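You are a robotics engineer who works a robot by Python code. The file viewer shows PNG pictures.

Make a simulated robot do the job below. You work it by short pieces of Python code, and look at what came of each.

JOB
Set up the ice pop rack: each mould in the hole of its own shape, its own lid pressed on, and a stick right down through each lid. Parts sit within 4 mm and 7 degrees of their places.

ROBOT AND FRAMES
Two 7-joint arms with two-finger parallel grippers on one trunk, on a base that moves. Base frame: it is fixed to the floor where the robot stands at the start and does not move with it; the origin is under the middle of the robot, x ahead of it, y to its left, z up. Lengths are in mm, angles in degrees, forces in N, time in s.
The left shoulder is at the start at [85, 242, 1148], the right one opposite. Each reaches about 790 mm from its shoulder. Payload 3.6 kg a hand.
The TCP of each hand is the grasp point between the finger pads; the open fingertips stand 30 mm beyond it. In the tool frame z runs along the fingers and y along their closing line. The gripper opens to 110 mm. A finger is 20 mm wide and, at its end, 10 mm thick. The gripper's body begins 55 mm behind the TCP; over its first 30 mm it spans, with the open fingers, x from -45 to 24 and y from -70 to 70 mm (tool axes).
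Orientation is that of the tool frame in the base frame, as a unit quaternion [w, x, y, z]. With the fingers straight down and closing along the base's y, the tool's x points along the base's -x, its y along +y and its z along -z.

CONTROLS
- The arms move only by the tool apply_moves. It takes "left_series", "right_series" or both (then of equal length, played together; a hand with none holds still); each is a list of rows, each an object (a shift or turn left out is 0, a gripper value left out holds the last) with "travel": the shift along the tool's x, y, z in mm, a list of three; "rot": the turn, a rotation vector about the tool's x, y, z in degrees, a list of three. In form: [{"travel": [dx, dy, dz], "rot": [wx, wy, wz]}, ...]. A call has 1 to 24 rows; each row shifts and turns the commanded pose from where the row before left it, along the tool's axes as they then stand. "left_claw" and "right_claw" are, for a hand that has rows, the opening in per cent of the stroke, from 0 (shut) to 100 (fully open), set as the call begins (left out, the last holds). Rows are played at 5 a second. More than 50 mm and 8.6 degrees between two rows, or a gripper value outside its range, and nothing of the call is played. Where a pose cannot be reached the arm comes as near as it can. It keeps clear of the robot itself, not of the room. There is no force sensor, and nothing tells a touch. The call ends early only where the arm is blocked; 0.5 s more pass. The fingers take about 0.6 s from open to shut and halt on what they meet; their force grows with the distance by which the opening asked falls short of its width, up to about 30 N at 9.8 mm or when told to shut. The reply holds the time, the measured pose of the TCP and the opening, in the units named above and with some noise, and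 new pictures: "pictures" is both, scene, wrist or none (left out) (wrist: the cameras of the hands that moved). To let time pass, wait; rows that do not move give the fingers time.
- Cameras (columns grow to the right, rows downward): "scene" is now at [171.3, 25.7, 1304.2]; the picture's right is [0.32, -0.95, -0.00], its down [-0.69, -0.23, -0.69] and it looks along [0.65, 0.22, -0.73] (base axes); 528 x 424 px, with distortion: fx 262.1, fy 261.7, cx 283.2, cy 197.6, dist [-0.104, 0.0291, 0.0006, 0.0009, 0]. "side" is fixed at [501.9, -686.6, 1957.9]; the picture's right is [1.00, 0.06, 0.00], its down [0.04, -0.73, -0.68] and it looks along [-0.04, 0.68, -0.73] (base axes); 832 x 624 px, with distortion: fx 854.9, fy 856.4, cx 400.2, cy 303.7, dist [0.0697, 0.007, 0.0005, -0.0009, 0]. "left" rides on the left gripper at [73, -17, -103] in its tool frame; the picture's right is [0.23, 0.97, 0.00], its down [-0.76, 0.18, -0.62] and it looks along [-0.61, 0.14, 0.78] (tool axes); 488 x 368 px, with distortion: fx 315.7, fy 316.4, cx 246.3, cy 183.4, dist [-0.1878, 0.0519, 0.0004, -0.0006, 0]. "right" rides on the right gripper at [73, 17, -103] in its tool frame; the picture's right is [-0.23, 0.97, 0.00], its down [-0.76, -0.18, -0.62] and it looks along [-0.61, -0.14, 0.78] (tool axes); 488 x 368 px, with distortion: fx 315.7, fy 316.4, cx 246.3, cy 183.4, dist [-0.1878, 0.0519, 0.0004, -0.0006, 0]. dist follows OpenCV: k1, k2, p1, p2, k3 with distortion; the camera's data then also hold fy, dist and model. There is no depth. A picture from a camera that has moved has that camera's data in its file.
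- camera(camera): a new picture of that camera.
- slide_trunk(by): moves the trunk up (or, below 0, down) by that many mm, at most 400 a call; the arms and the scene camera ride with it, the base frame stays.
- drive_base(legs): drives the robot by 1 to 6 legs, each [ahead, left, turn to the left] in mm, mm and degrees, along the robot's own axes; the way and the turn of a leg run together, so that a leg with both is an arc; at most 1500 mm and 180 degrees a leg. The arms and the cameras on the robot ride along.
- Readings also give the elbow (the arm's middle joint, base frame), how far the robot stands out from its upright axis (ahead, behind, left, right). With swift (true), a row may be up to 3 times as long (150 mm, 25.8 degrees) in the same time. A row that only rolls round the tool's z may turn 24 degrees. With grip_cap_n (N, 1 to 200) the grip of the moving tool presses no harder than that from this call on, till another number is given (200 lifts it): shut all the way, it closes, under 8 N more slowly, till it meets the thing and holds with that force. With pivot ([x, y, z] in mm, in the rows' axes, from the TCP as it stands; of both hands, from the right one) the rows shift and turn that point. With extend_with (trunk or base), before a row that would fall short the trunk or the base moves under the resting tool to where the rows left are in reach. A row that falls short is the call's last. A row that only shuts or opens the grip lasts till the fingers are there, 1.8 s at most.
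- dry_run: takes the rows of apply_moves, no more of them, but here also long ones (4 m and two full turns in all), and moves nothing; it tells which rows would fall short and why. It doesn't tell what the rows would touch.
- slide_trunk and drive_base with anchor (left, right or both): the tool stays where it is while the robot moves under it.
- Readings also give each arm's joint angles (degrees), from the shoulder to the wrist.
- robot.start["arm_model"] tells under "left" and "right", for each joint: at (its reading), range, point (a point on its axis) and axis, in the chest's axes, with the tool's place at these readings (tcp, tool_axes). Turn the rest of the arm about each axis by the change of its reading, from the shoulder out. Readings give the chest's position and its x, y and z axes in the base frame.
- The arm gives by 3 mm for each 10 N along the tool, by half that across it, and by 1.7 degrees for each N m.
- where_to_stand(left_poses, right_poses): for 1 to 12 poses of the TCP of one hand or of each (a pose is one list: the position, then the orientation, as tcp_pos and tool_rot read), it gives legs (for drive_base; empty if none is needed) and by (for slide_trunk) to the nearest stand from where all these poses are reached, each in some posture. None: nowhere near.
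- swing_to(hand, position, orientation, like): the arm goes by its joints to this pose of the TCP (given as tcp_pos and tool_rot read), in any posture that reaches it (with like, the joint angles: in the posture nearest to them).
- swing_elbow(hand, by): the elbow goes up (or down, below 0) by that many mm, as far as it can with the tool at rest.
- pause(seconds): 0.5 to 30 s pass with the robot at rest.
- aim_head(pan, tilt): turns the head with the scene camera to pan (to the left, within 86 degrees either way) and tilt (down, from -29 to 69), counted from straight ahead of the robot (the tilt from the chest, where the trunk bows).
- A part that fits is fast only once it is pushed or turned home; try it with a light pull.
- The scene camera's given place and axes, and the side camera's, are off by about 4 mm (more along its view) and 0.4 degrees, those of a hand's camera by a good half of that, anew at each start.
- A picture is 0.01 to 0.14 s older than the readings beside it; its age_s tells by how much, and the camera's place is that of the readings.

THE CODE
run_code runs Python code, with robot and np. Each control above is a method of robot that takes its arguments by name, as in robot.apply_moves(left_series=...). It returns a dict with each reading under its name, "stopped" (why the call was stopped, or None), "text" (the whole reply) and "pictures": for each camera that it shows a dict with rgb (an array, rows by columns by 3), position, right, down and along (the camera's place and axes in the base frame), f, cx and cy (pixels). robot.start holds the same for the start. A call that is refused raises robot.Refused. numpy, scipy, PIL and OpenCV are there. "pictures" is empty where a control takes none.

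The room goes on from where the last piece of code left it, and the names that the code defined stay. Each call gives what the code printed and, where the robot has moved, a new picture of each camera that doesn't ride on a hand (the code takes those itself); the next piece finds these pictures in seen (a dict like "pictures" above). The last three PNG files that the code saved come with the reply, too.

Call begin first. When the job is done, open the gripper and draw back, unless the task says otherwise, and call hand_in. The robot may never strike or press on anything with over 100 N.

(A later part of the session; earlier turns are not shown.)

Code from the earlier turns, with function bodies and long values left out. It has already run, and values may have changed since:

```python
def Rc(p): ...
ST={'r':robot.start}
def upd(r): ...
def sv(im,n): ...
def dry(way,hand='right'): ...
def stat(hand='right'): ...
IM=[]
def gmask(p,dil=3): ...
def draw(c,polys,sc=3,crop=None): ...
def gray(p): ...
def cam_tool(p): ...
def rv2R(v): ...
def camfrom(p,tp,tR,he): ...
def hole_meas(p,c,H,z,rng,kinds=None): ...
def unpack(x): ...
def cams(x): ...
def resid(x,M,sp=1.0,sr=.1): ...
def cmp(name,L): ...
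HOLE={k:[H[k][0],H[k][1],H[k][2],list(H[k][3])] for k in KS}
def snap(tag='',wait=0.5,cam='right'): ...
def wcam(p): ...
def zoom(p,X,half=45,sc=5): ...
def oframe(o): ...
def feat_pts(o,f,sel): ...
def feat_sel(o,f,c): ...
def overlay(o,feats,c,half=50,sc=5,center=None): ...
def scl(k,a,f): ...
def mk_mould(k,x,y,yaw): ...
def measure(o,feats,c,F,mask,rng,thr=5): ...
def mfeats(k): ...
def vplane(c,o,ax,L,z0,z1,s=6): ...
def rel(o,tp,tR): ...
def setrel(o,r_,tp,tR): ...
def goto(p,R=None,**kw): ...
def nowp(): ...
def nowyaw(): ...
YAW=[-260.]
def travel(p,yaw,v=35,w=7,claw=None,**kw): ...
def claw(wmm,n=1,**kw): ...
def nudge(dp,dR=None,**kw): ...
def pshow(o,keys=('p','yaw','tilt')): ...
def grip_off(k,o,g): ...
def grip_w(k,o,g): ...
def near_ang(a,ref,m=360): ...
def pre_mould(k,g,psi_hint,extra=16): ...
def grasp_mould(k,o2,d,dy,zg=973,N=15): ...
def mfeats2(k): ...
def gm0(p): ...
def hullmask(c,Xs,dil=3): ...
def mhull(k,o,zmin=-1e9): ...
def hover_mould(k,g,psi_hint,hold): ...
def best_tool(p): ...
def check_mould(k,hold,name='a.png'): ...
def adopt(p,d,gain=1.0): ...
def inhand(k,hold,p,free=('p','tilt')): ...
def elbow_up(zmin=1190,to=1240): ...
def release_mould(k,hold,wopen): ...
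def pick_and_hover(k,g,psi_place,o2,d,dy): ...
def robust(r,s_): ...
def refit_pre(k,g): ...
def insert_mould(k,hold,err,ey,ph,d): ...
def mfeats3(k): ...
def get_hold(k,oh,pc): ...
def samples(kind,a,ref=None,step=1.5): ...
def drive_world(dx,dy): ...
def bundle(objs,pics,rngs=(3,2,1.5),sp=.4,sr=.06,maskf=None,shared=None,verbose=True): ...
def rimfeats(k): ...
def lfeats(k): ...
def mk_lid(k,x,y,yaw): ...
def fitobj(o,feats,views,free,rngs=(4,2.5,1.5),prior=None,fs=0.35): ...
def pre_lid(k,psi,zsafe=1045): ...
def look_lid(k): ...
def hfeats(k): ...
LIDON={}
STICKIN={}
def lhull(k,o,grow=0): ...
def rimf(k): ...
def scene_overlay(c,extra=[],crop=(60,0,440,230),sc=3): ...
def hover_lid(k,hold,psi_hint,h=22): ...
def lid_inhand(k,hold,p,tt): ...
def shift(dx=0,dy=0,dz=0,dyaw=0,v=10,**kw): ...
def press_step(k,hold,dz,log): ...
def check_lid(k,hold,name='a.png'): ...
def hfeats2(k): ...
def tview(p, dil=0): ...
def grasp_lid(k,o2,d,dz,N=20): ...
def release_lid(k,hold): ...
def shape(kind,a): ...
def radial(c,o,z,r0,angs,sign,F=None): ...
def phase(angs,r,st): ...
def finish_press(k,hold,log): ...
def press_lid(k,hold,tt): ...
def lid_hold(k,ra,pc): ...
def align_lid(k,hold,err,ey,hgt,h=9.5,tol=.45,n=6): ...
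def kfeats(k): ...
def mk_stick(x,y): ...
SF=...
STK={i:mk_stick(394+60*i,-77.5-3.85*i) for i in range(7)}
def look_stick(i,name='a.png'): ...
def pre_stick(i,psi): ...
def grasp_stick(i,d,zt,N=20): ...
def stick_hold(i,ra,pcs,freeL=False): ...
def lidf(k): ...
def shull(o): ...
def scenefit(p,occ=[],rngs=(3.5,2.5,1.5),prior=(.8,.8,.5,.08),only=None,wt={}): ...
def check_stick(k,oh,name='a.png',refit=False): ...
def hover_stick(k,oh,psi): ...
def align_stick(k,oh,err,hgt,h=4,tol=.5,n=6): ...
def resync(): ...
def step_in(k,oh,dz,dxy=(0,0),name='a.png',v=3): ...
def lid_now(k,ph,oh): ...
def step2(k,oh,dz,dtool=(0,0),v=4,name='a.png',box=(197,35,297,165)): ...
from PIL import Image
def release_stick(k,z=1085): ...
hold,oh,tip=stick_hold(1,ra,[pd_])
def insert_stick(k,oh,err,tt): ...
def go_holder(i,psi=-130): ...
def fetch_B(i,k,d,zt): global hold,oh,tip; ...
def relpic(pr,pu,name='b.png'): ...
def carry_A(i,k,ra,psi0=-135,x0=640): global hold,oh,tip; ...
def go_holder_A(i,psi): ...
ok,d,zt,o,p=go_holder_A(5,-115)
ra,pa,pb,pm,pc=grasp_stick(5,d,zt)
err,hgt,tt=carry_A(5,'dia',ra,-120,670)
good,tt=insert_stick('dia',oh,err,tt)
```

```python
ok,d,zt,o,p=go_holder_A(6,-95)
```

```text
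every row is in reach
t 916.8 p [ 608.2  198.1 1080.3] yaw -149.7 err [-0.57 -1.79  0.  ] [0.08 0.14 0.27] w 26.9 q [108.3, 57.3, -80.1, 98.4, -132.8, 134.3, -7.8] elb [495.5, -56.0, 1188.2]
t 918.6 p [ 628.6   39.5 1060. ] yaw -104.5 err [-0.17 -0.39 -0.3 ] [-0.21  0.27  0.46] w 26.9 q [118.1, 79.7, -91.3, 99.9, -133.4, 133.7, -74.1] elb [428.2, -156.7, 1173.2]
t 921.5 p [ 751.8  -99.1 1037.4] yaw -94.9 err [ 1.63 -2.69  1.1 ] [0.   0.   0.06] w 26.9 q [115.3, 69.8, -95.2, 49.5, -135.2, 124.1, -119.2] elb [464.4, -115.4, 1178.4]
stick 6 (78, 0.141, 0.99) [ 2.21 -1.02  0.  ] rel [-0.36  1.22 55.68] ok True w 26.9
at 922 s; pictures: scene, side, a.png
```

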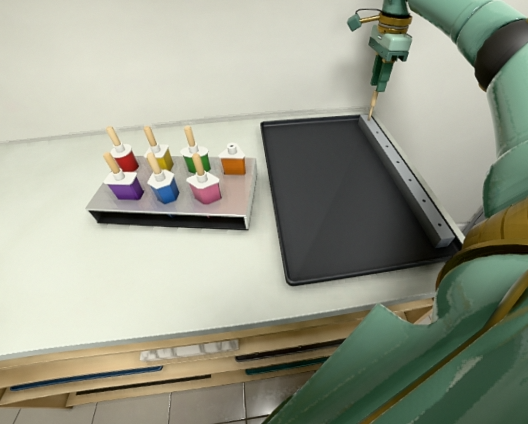

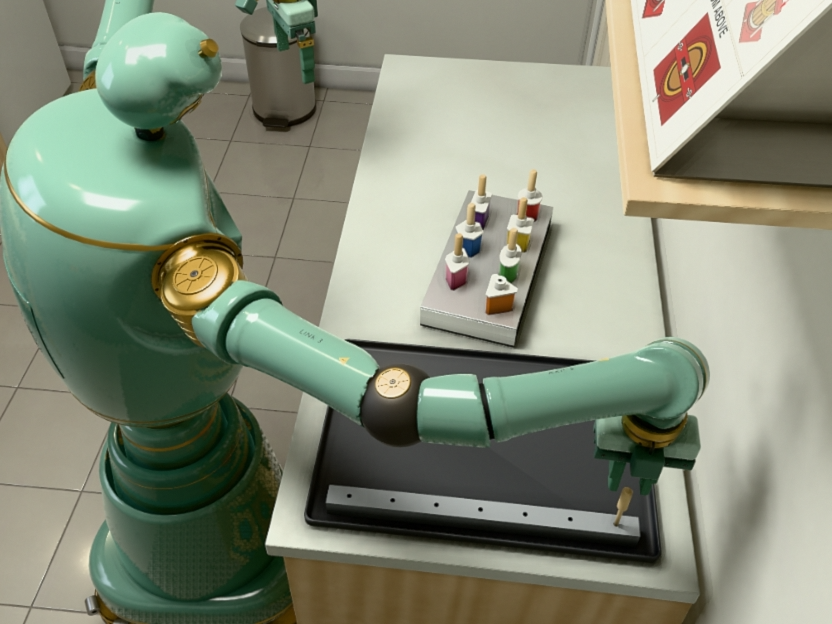

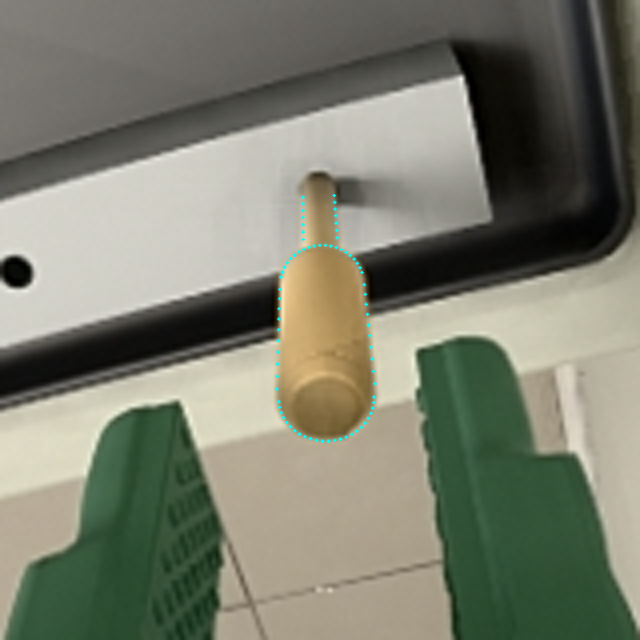

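```python
STK[6]['p']=[float(o['p'][0]),float(o['p'][1]),STK[6]['p'][2]]
t_=dry([([*STK[6]['p'][:2],996],-95),([*STK[6]['p'][:2],1112],-95),([690,20,1112],-105)]); print(t_); assert t_.startswith('every')
ra,pa,pb,pm,pc=grasp_stick(6,d,zt)
err,hgt,tt=carry_A(6,'tri',ra,-105,690)
```

```text
every row is in reach
stick 6 (71, 0.259, 0.73) [-0.52 -0.37  0.  ] rel [-0.25  0.28 15.46] ok True w 26.9
stick 6 (73, 0.206, 0.74) [-0.43 -0.8   0.  ] rel [-0.79 -0.17 14.39] ok True w 26.9
t 926.8 p [753.4 -98.6 996.2] yaw -94.9 err [ 1.04 -1.44  1.33] [-0.24  0.09  0.06] w 11.9 q [107.8, 70.7, -92.7, 50.7, -129.8, 116.5, -114.3] elb [464.9, -118.3, 1161.6]
t 931.2 p [ 751.6  -99.2 1114. ] yaw -94.9 err [-0.76 -2.04  1.7 ] [-0.16  0.01  0.06] w 11.9 q [128.2, 62.4, -102.9, 38.1, -143.2, 136.7, -132.8] elb [475.5, -87.0, 1218.3]
every row is in reach
t 932.9 p [ 688.1   19.9 1112.8] yaw -104.7 err [-0.67  0.01  0.5 ] [0.  0.  0.3] w 11.9 q [126.3, 70.4, -96.6, 77.7, -139.7, 140.6, -92.2] elb [453.7, -125.4, 1204.2]
held (91, 0.373, 0.81) [-0.38 -0.54 -0.6 ] tilt [ 0.12 -0.07] zT [-112.] tip [ -0.53  -0.31 111.4 ]
t 935.4 p [ 618.8  199.4 1128.5] yaw -150.0 err [ 0.03 -0.49  0.2 ] [-0.36  0.02  0.02] w 11.9 q [117.1, 54.0, -84.0, 91.5, -134.1, 141.4, -15.4] elb [496.6, -43.9, 1216.5]
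every row is in reach
t 936.5 p [ 602.4  274.7 1123.8] yaw -150.0 err [-0.75 -1.66  0.2 ] [0.   0.   0.02] w 11.9 q [114.7, 42.7, -80.8, 87.4, -134.2, 140.5, -7.3] elb [513.3, 18.9, 1215.2]
  lid refit (90, 0.112, 0.97) [ 0.01 -0.01  0.  ]
fit [ 0.28  0.63 -0.05 -0.01] (203, 0.205, {'tri': 90, 'dia': 38, 'rect': 26, 'oval': 8, 'hex': 41}) err [ 0.54 -1.35] height 22.06 tilt [-0.15 -0.01] true-now [-0.56  1.37  0.06]
fit [ 1.18  0.48 -0.19 -0.01] (151, 0.231, {'tri': 49, 'dia': 38, 'rect': 14, 'oval': 9, 'hex': 41}) err [0.17 1.12] height 3.85 tilt [-0.08  0.02] true-now [-0.68  0.12 -0.08]
fit [-0.12 -0.06  0.04 -0.01] (151, 0.232, {'tri': 48, 'dia': 38, 'rect': 16, 'oval': 9, 'hex': 40}) err [-0.32  0.7 ] height 5.37 tilt [-0.14 -0.03] true-now [-0.4  -0.14  0.13]
fit [ 0.55  1.25 -0.05 -0.01] (160, 0.348, {'tri': 48, 'dia': 38, 'rect': 19, 'oval': 14, 'hex': 41}) err [-0.16  0.1 ] height 5.93 tilt [-0.16  0.02] true-now [-0.23  0.01  2.07]
at 941 s; pictures: scene, side, c.png, b.png, a.png
```

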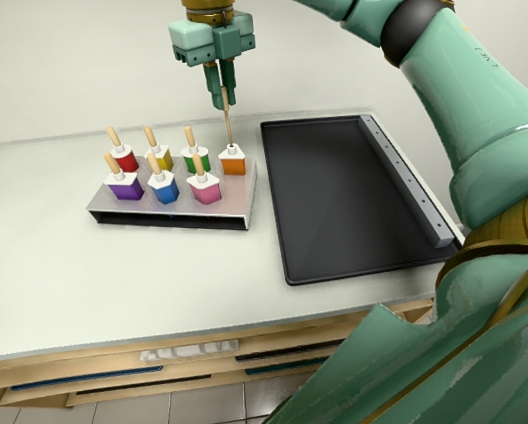

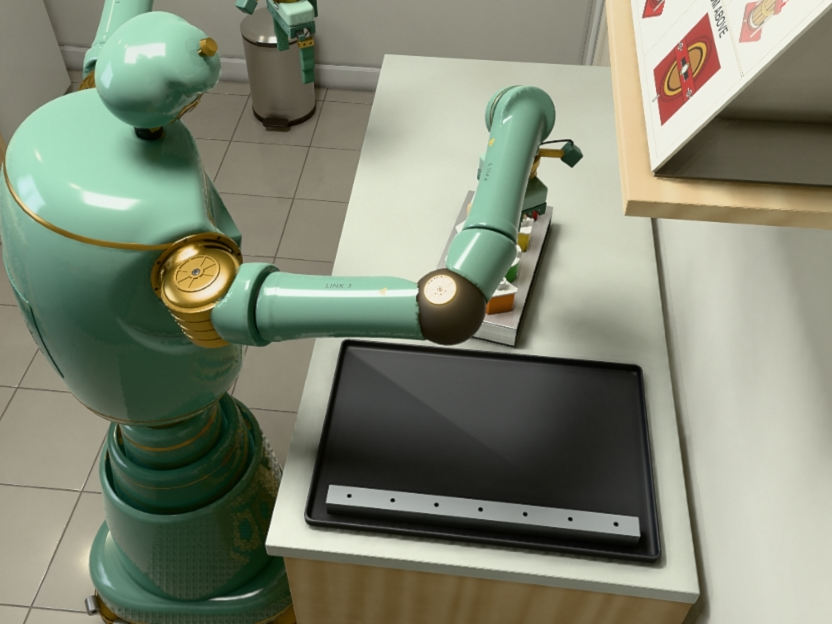

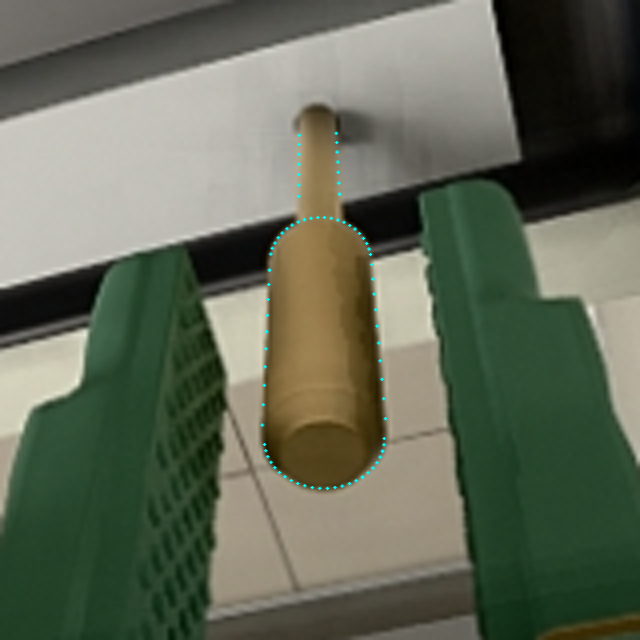

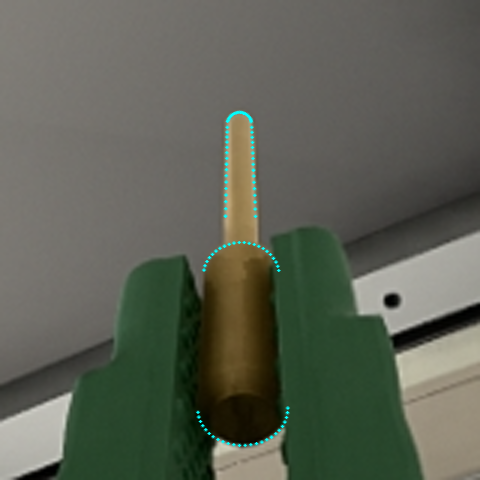

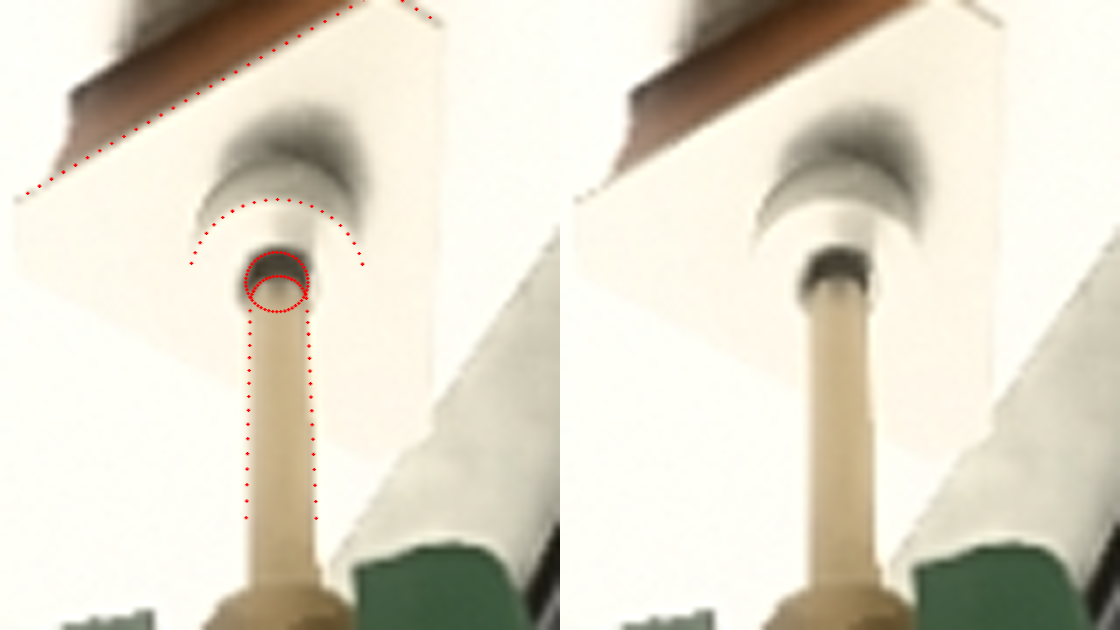

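```python
E=[];TT=[]
for n in range(3):
    err,hgt,q,ph,tt=check_stick('tri',oh,None); E.append(err); TT.append(tt[0])
err=np.mean(E,0); tt=(np.mean(TT,0),tt[1]); print(err,tt[0]-nowp())
assert np.linalg.norm(err)<.9
good,tt=insert_stick('tri',oh,err,tt); print(good)
if good:
    pr,pu=release_stick('tri'); relpic(pr,pu)
```

```text
fit [ 0.55  1.26 -0.05 -0.01] (160, 0.343, {'tri': 48, 'dia': 38, 'rect': 19, 'oval': 13, 'hex': 42}) err [-0.17  0.1 ] height 5.93 tilt [-0.16  0.02] true-now [-0.23  0.01  2.07]
fit [ 0.51  1.24 -0.02 -0.01] (160, 0.345, {'tri': 49, 'dia': 38, 'rect': 19, 'oval': 13, 'hex': 41}) err [-0.15  0.12] height 5.97 tilt [-0.16  0.02] true-now [-0.24 -0.    2.1 ]
fit [ 0.52  1.24 -0.03 -0.01] (159, 0.343, {'tri': 48, 'dia': 38, 'rect': 19, 'oval': 13, 'hex': 41}) err [-0.16  0.11] height 5.96 tilt [-0.16  0.02] true-now [-0.23 -0.    2.09]
[-0.16  0.11] [-0.23  0.    2.09]
 lid (48, 0.124, 0.9) [-0.43 -0.67  0.  ] in tool [-0.7   0.36 -0.  ] tcp-hole(tool) [ 0.18  0.4  -0.  ] z 1097.89 dz -1.36 (92, 0.341)
t 943.8 p [ 603.2  275.5 1098.4] yaw -150.0 err [-0.3  -0.83  0.94] [0.   0.   0.02] w 11.9 q [110.8, 43.9, -79.5, 89.9, -134.3, 137.4, -4.4] elb [515.6, 13.2, 1199.2]
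 lid (48, 0.162, 0.92) [-0.54 -0.52  0.  ] in tool [-0.73  0.19 -0.  ] tcp-hole(tool) [-0.4   0.75 -0.  ] z 1091.50 dz -1.75 (85, 0.357)
t 945.3 p [ 603.   273.3 1091.8] yaw -150.0 err [-0.65 -3.02  0.34] [0.   0.   0.02] w 11.9 q [109.8, 44.3, -79.2, 90.5, -134.4, 136.7, -3.7] elb [515.2, 12.3, 1195.4]
 lid (48, 0.281, 0.79) [0.39 0.05 0.  ] in tool [0.36 0.15 0.  ] tcp-hole(tool) [ 1.11  0.71 -0.  ] z 1075.13 dz -2.12 (88, 0.194)
t 946.9 p [ 604.4  274.9 1075.6] yaw -150.0 err [ 0.41 -1.76  0.14] [0.   0.   0.02] w 11.9 q [107.4, 44.7, -78.6, 91.6, -134.5, 134.7, -2.2] elb [517.8, 10.5, 1182.8]
 lid (42, 0.318, 0.57) [0.61 0.36 0.  ] in tool [ 0.71 -0.01  0.  ] tcp-hole(tool) [ 0.89  1.07 -0.  ] z 1055.68 dz -1.58 (89, 0.12)
t 948.7 p [ 604.   274.6 1056.9] yaw -150.0 err [ 0.44 -1.93  1.44] [0.   0.   0.02] w 11.9 q [104.4, 45.4, -77.9, 93.1, -134.8, 132.3, -0.2] elb [518.3, 7.9, 1171.9]
 lid (32, 0.07, 0.81) [0.17 0.33 0.  ] in tool [ 0.31 -0.2   0.  ] tcp-hole(tool) [ 0.19  0.97 -0.  ] z 1034.84 dz -1.76 (87, 0.275)
t 950.7 p [ 602.4  274.6 1034.5] yaw -150.0 err [-0.74 -2.05 -0.31] [0.   0.   0.02] w 11.9 q [101.3, 45.9, -77.3, 94.5, -135.1, 129.6, 1.9] elb [518.0, 6.4, 1156.0]
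 lid (35, 0.106, 0.74) [-1.25  0.09  0.  ] in tool [-1.04 -0.7   0.  ] tcp-hole(tool) [-0.97  0.26  0.  ] z 1028.80 dz -0.80 (86, 0.416)
t 952.2 p [ 602.4  273.8 1028.1] yaw -150.0 err [-0.74 -2.85  0.29] [0.   0.   0.02] w 11.9 q [100.4, 46.0, -77.2, 94.8, -135.2, 128.8, 2.5] elb [517.1, 7.0, 1156.2]
 lid (34, 0.082, 0.79) [-0.03  0.77  0.  ] in tool [ 0.36 -0.69  0.  ] tcp-hole(tool) [ 0.04  0.5  -0.  ] z 1027.35 dz 1.75 (86, 0.148)
t 953.4 p [ 602.5  273.7 1027.7] yaw -150.1 err [-0.64 -2.95  3.89] [ 0.17 -0.19 -0.09] w 11.9 q [100.2, 46.1, -77.1, 94.9, -135.3, 128.5, 2.6] elb [517.4, 6.0, 1153.9]
 lid (33, 0.142, 0.79) [-0.56  1.    0.  ] in tool [ 0.01 -1.15 -0.  ] tcp-hole(tool) [-0.41 -0.26 -0.  ] z 1027.26 dz 3.66 (83, 0.185)
t 954.3 p [ 601.9  274.1 1027.7] yaw -150.1 err [-1.24 -2.55  5.89] [ 0.09 -0.33 -0.09] w 11.9 q [100.2, 46.0, -77.1, 94.9, -135.4, 128.5, 2.7] elb [518.4, 3.5, 1154.6]
stop z 1027.26 expected 1028.60 force 12
True
t 958.9 p [ 602.6  275.3 1084.7] yaw -150.1 err [-0.54 -1.35  1.49] [ 0.17 -0.19 -0.09] w 26.9 q [109.0, 44.7, -79.5, 91.6, -133.6, 134.8, -2.1] elb [514.8, 7.6, 1192.3]
at 959 s; pictures: scene, side, a.png, b.png
```

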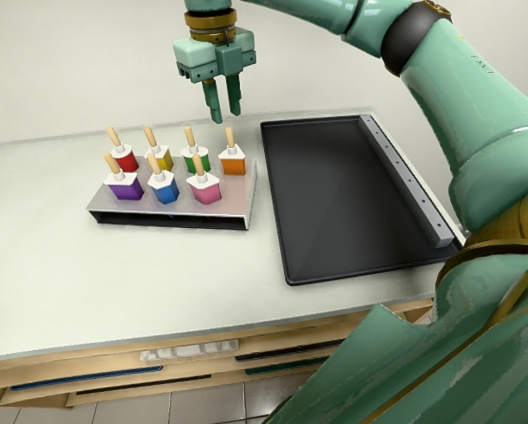

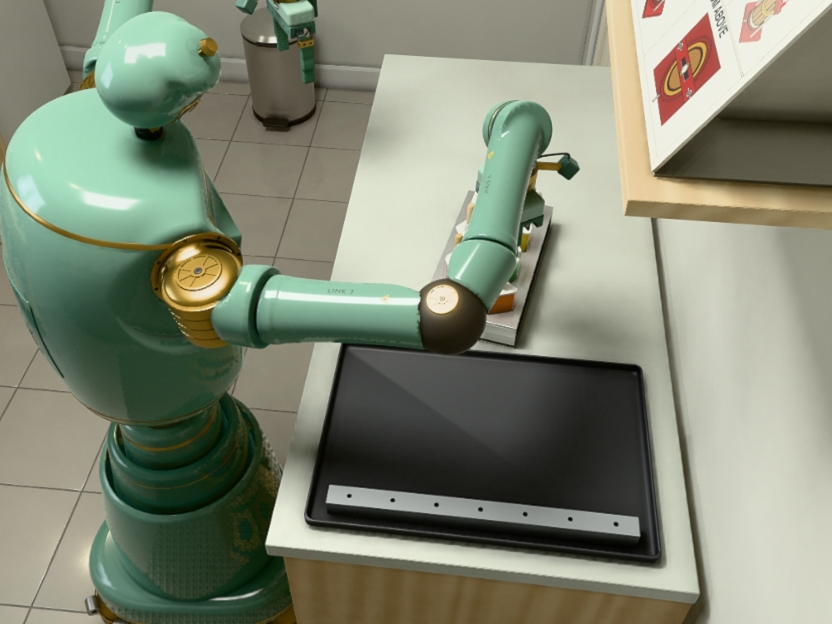

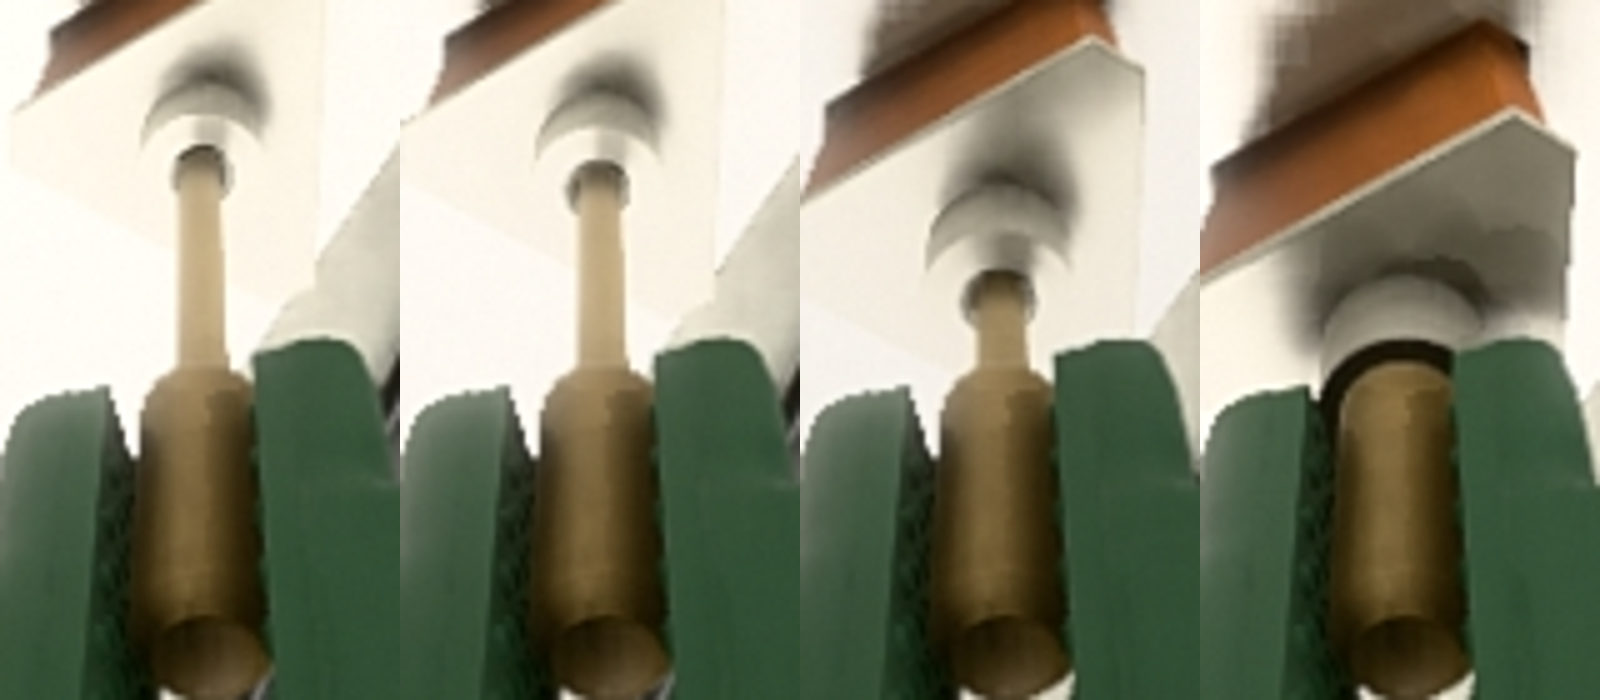

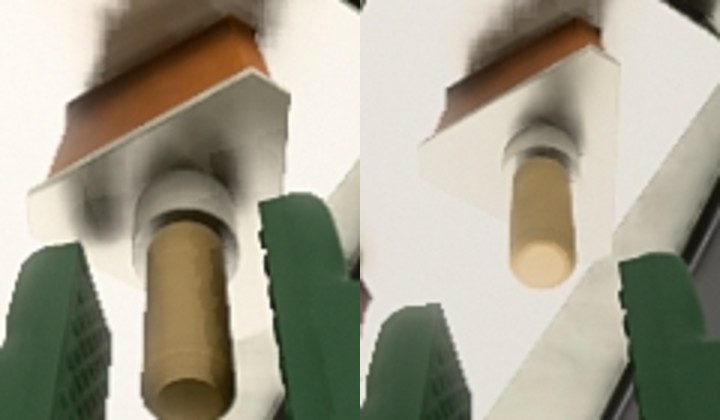

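```python
shift(0,0,45,v=20); claw(100,4)
while ST['r']['right_grip_width']<95: claw(100,3)
FV=[]
cands=[([590,330,1135],-150),([600,400,1135],-100),([560,380,1135],-45),([570,330,1135],-190),([580,310,1135],-250)]
for p_,y_ in cands:
    p0=nowp(); mid=[((p0+np.array(p_))/2,(YAW[0]+y_)/2),(p_,y_)]
    t_=dry(mid)
    if not t_.startswith('every'): print(p_,y_,t_); continue
    travel(p_,y_); FV.append(snap('final')); stat()
sv(np.vstack([np.hstack([q_['rgb'] for q_ in (FV+FV)[:3]]),np.hstack([q_['rgb'] for q_ in (FV+FV)[3:6]])]),'a.png')
```

```text
t 962.6 p [ 587.9  328.7 1132.5] yaw -150.0 err [-1.1  -1.19 -0.71] [ 0.14 -0.08  0.02] w 99.3 q [116.1, 34.0, -81.7, 81.9, -132.3, 139.0, -2.8] elb [512.0, 63.2, 1225.5]
t 965.2 p [ 596.7  398.5 1133.1] yaw -100.1 err [-2.3  -1.39 -0.11] [ 0.    0.   -0.14] w 99.3 q [120.1, 20.3, -90.7, 64.0, -122.9, 130.1, -52.0] elb [497.0, 136.6, 1249.1]
t 967.7 p [ 559.2  378.9 1132.9] yaw -44.9 err [ 0.2  -0.99 -0.31] [-0.21  0.09  0.08] w 99.3 q [123.8, 26.2, -92.8, 79.2, -115.6, 126.5, -95.7] elb [498.6, 99.4, 1257.5]
t 972.9 p [ 567.1  328.3 1133.4] yaw 170.1 err [-1.9  -1.59  0.19] [-0.22  0.13  0.13] w 99.3 q [114.9, 34.6, -79.9, 86.5, -132.2, 139.9, 40.7] elb [514.2, 59.6, 1224.9]
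t 975.6 p [ 577.   308.8 1130.8] yaw 110.1 err [-2.   -1.09 -2.41] [0.   0.   0.11] w 99.3 q [113.4, 37.7, -78.3, 87.7, -135.4, 142.3, 96.9] elb [514.2, 46.0, 1218.7]
at 976 s; pictures: scene, side, a.png
```

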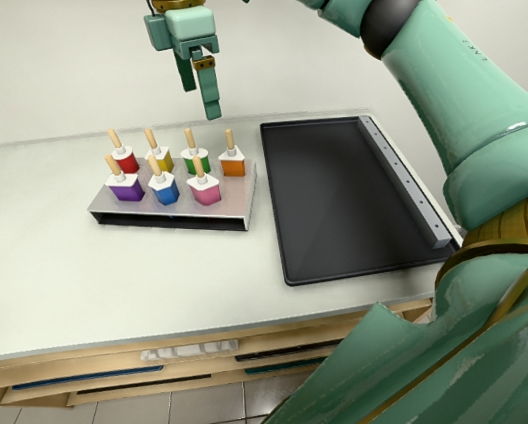

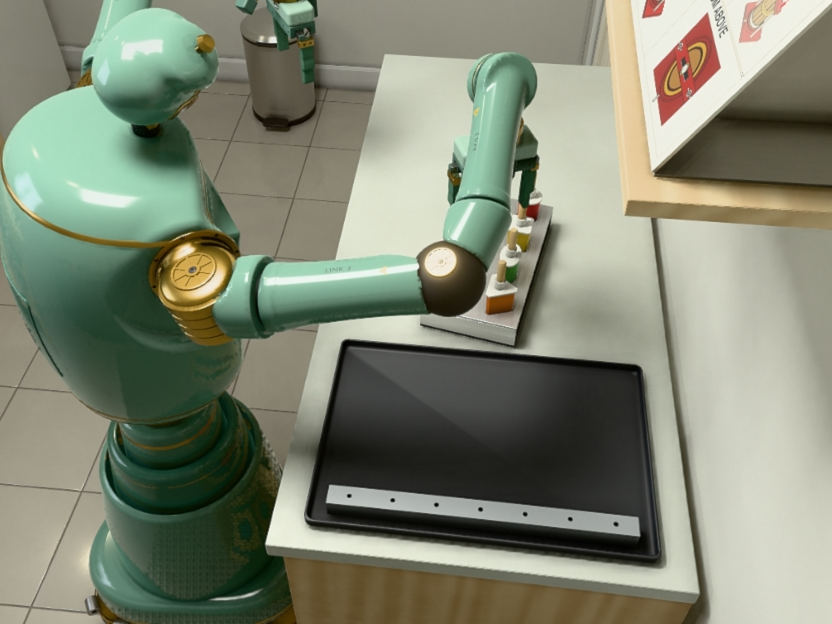

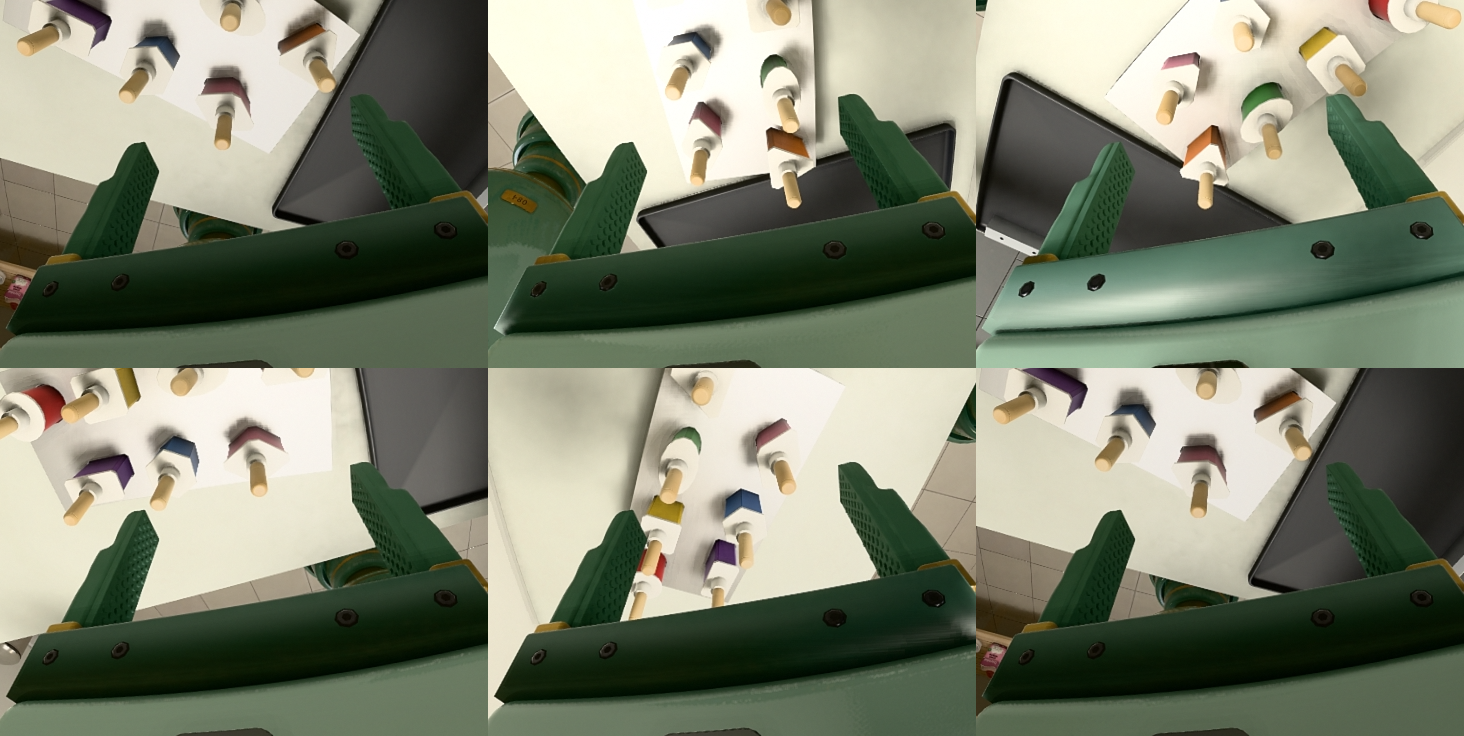

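```python
views=[]
for p_ in FV+[q_ for q_ in IM if q_['tag']=='stickup']:
    d_,q_,tt_,c_=scenefit(p_); views.append((p_,c_))
FS=[SF[0],SF[2],SF[3]]
RES={}
for k in LIDON:
    vs=[];vl=[]
    for p_,c_ in views:
        if p_['tag']=='stickup' and np.linalg.norm(p_['tcp'][:2]-LIDON[k]['p'][:2])>5: continue
        e=(np.array(LIDON[k]['p'])-c_['position'])@Rc(c_)
        if e[2]<40 or np.abs(e[:2]/e[2]).max()>1: continue
        vs.append((c_,gmask(p_,2)|hullmask(c_,[X for j,o_ in STICKIN.items() if j!=k for X in shull(o_)],2)))
        vl.append((c_,gmask(p_,2)|hullmask(c_,[X for j,o_ in STICKIN.items() for X in shull(o_)],2)))
    try:
        os_=fitobj(STICKIN[k],FS,vs,['p','tilt'],rngs=(3,2,1.5),prior={'p':4,'tilt':4})
        ol=fitobj(LIDON[k],kfeats(k)[:2],vl,['p','yaw'],rngs=(3,2,1.5),prior={'p':4,'yaw':5})
        RES[k]=(os_,ol)
        print(k,len(vs),'stick',np.array(os_['p']),np.array(os_['tilt']),os_['q'],'| lid',np.array(ol['p']),'dyaw %.1f'%(ol['yaw'][0]-LIDON[k]['yaw'][0]),ol['q'],'| gap %.1f'%(os_['p'][2]-37.45-ol['p'][2]-14.0),'hole',HOLE[k] if not isinstance(HOLE[k],dict) else (np.array(HOLE[k]['p'][:2]),HOLE[k].get('yaw'),ol['yaw']))
    except Exception as e: print(k,e)
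ims=[]
for k,n in (('circ',3),('rect',3),('sq',2),('hex',4),('oval',1),('dia',1),('tri',2)):
    ims.append(np.array(Image.fromarray(zoom(views[n][1],np.array(LIDON[k]['p'])+[0,0,15],45,4)).resize((360,360))))
ims.append(np.zeros_like(ims[0])); sv(np.vstack([np.hstack(ims[:4]),np.hstack(ims[4:])]),'a.png')
```

```text
dia 6 stick [ 536.61  333.92 1028.68] [0.08 0.41] (401, 0.171, 0.95) | lid [536.18 334.21 977.  ] dyaw -0.5 (192, 0.105, 0.86) | gap 0.2 hole [np.float64(536.7537061686706), np.float64(334.1712530355691), np.float64(75.52932293747482), [np.float64(16.735044512406624), np.float64(56.02520070835075), np.float64(25.97985277500161), np.float64(17.494947021861318)]]
tri 6 stick [ 603.62  276.76 1028.59] [-0.54 -0.46] (349, 0.255, 0.86) | lid [603.81 276.48 976.01] dyaw 1.1 (156, 0.232, 0.87) | gap 1.1 hole [np.float64(604.1119827407051), np.float64(276.7543613253222), np.float64(-14.470677062525183), [np.float64(15.463049051606454), np.float64(25.017440831599597)]]
hex 6 stick [ 556.5   409.19 1028.78] [0.1 0.4] (394, 0.192, 0.98) | lid [555.84 409.13 976.25] dyaw -0.5 (167, 0.242, 0.85) | gap 1.1 hole [np.float64(556.2066739860526), np.float64(409.28532628425677), np.float64(-14.470677062525183), [np.float64(18.726133572957508)]]
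rect 6 stick [ 574.78  485.72 1027.47] [ 0.3  -0.03] (232, 0.214, 0.88) | lid [574.59 485.93 974.4 ] dyaw -0.9 (167, 0.227, 0.77) | gap 1.6 hole [np.float64(575.5088421176414), np.float64(484.45795575294903), np.float64(75.52932293747482), [np.float64(24.430408465170817), np.float64(13.278587473271664), np.float64(3.007864290560291)]]
circ 4 stick [ 662.28  503.51 1029.01] [-0.22  0.69] (162, 0.218, 0.83) | lid [662.   503.38 973.55] dyaw 5.7 (57, 0.234, 0.84) | gap 4.0 hole [np.float64(662.3237752331769), np.float64(502.16731328041084), np.float64(-14.470677062525183), [np.float64(19.20075470539886)]]
oval 6 stick [ 623.68  351.47 1028.61] [-0.03 -0.36] (354, 0.21, 0.91) | lid [623.87 351.49 975.58] dyaw -0.9 (80, 0.291, 0.8) | gap 1.6 hole [np.float64(623.5901363336237), np.float64(351.90350750879486), np.float64(75.52932293747482), [np.float64(25.121657892364805), np.float64(15.171535529070557)]]
sq 6 stick [ 642.28  428.07 1028.67] [ 0.27 -0.44] (261, 0.301, 0.81) | lid [643.02 427.97 975.83] dyaw -0.6 (105, 0.157, 0.89) | gap 1.4 hole [np.float64(642.9487553389554), np.float64(427.0065103494059), np.float64(-14.470677062525183), [np.float64(17.814621456927235), np.float64(3.0422903865896243)]]
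at 976 s; pictures: a.png
```

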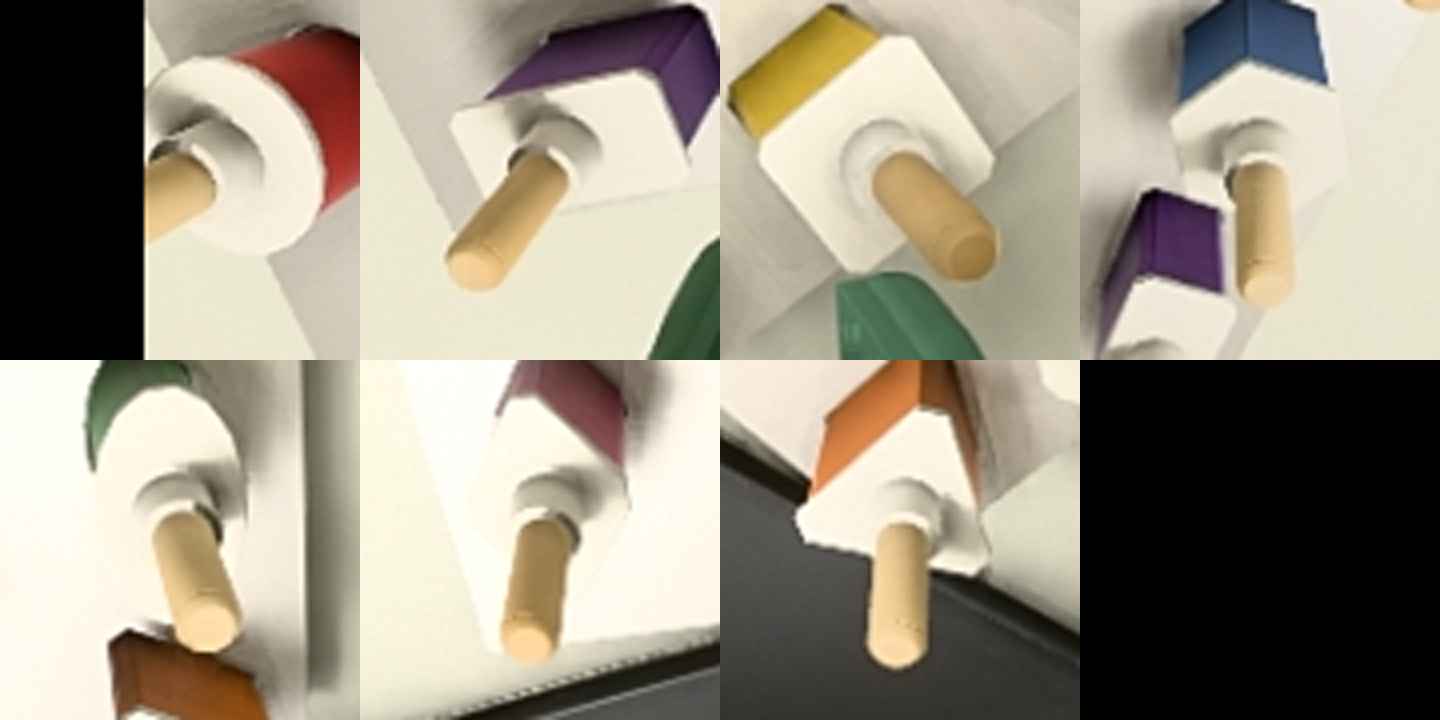

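```python
way=[([590,180,1135],-200),([600,40,1120],-150)]
t_=dry(way); print(t_)
if t_.startswith('every'):
    for w_ in way: travel(*w_); stat()
upd(robot.pause(seconds=3))
ps=robot.camera(camera='scene')['pictures']['scene']; pz=robot.camera(camera='side')['pictures']['side']
a=np.array(Image.fromarray(ps['rgb']).crop((75,110,275,240)).resize((1000,650),Image.BICUBIC)); b=np.array(Image.fromarray(pz['rgb']).crop((410,160,570,355)).resize((533,650),Image.BICUBIC))
sv(np.hstack([a,b]),'a.png'); print(ST['r']['right_grip_width'],ST['r']['left_grip_width'])
```

```text
every row is in reach
t 977.6 p [ 588.2  177.6 1133.4] yaw 160.3 err [-0.8  -2.29  0.19] [0.25 0.07 0.3 ] w 99.3 q [123.7, 59.7, -89.7, 100.1, -126.5, 137.9, 40.1] elb [482.4, -74.7, 1227.9]
t 979.6 p [ 599.9   37.8 1118.7] yaw -150.0 err [ 0.9  -2.09  0.49] [0.05 0.25 0.02] w 99.3 q [139.3, 79.4, -105.8, 102.7, -134.1, 143.4, -32.1] elb [420.6, -164.6, 1201.0]
99.3 110.2
at 983 s; pictures: scene, side, a.png
```

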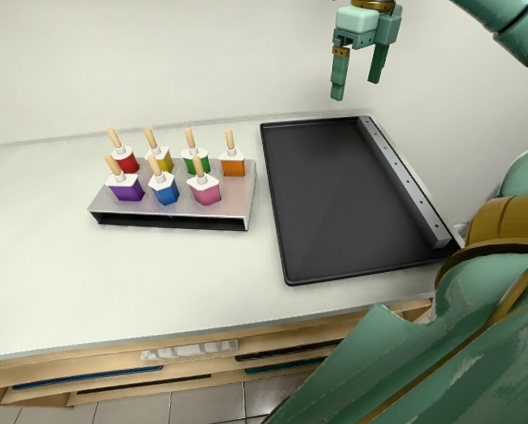

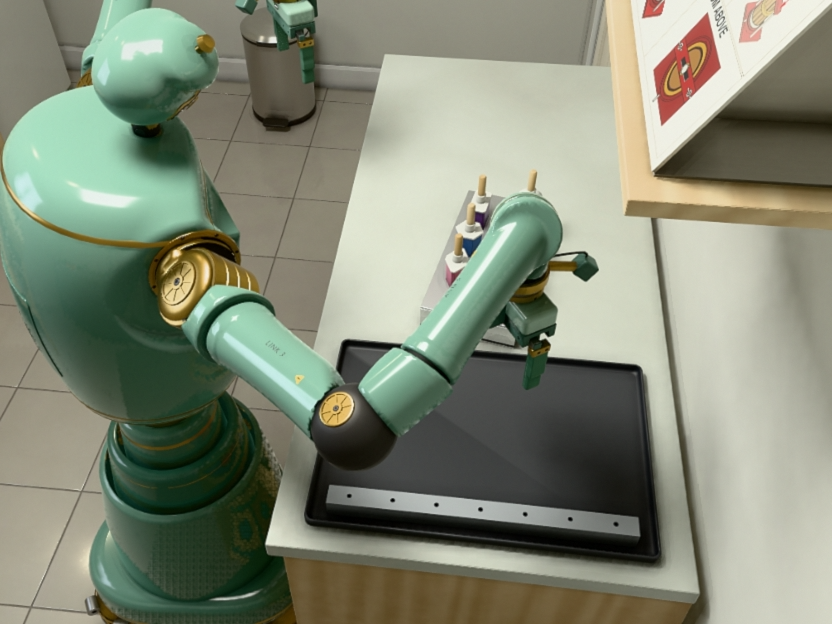

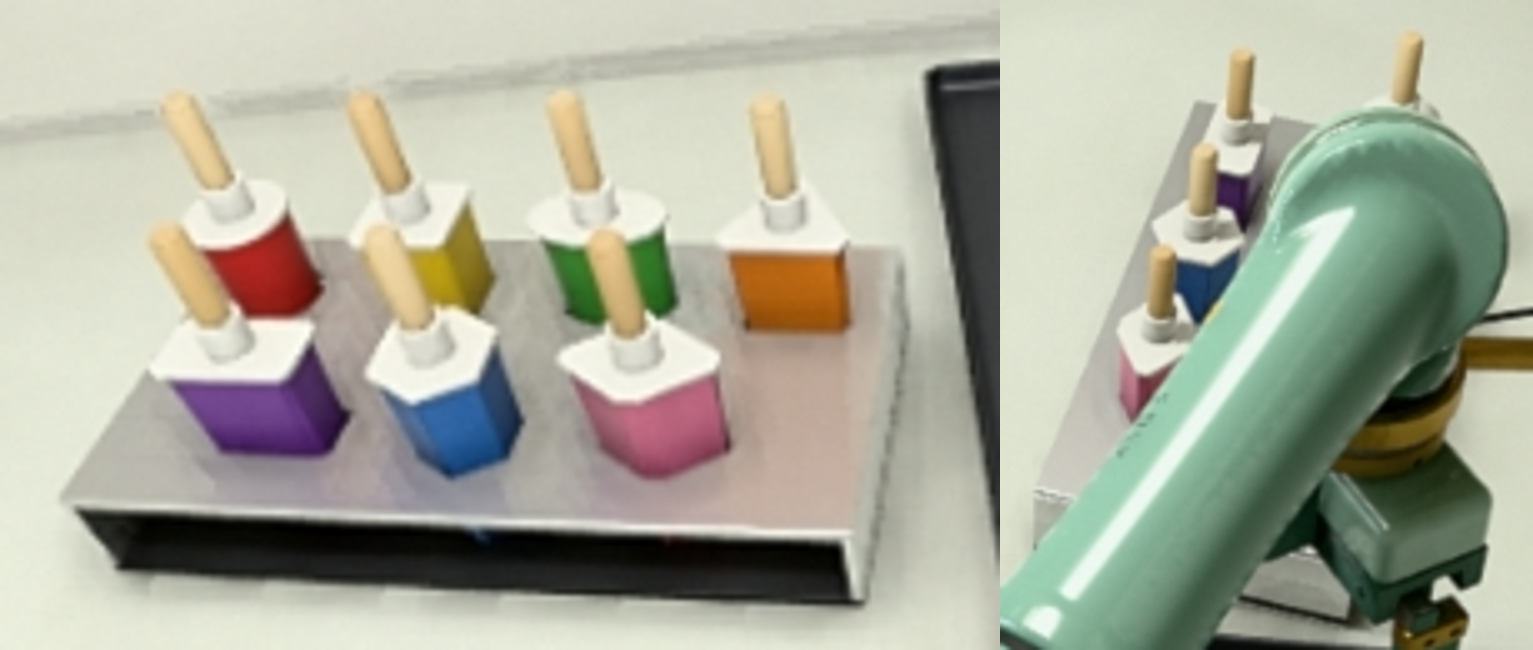

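Request:
hand_in()

```text
Handed in.
```

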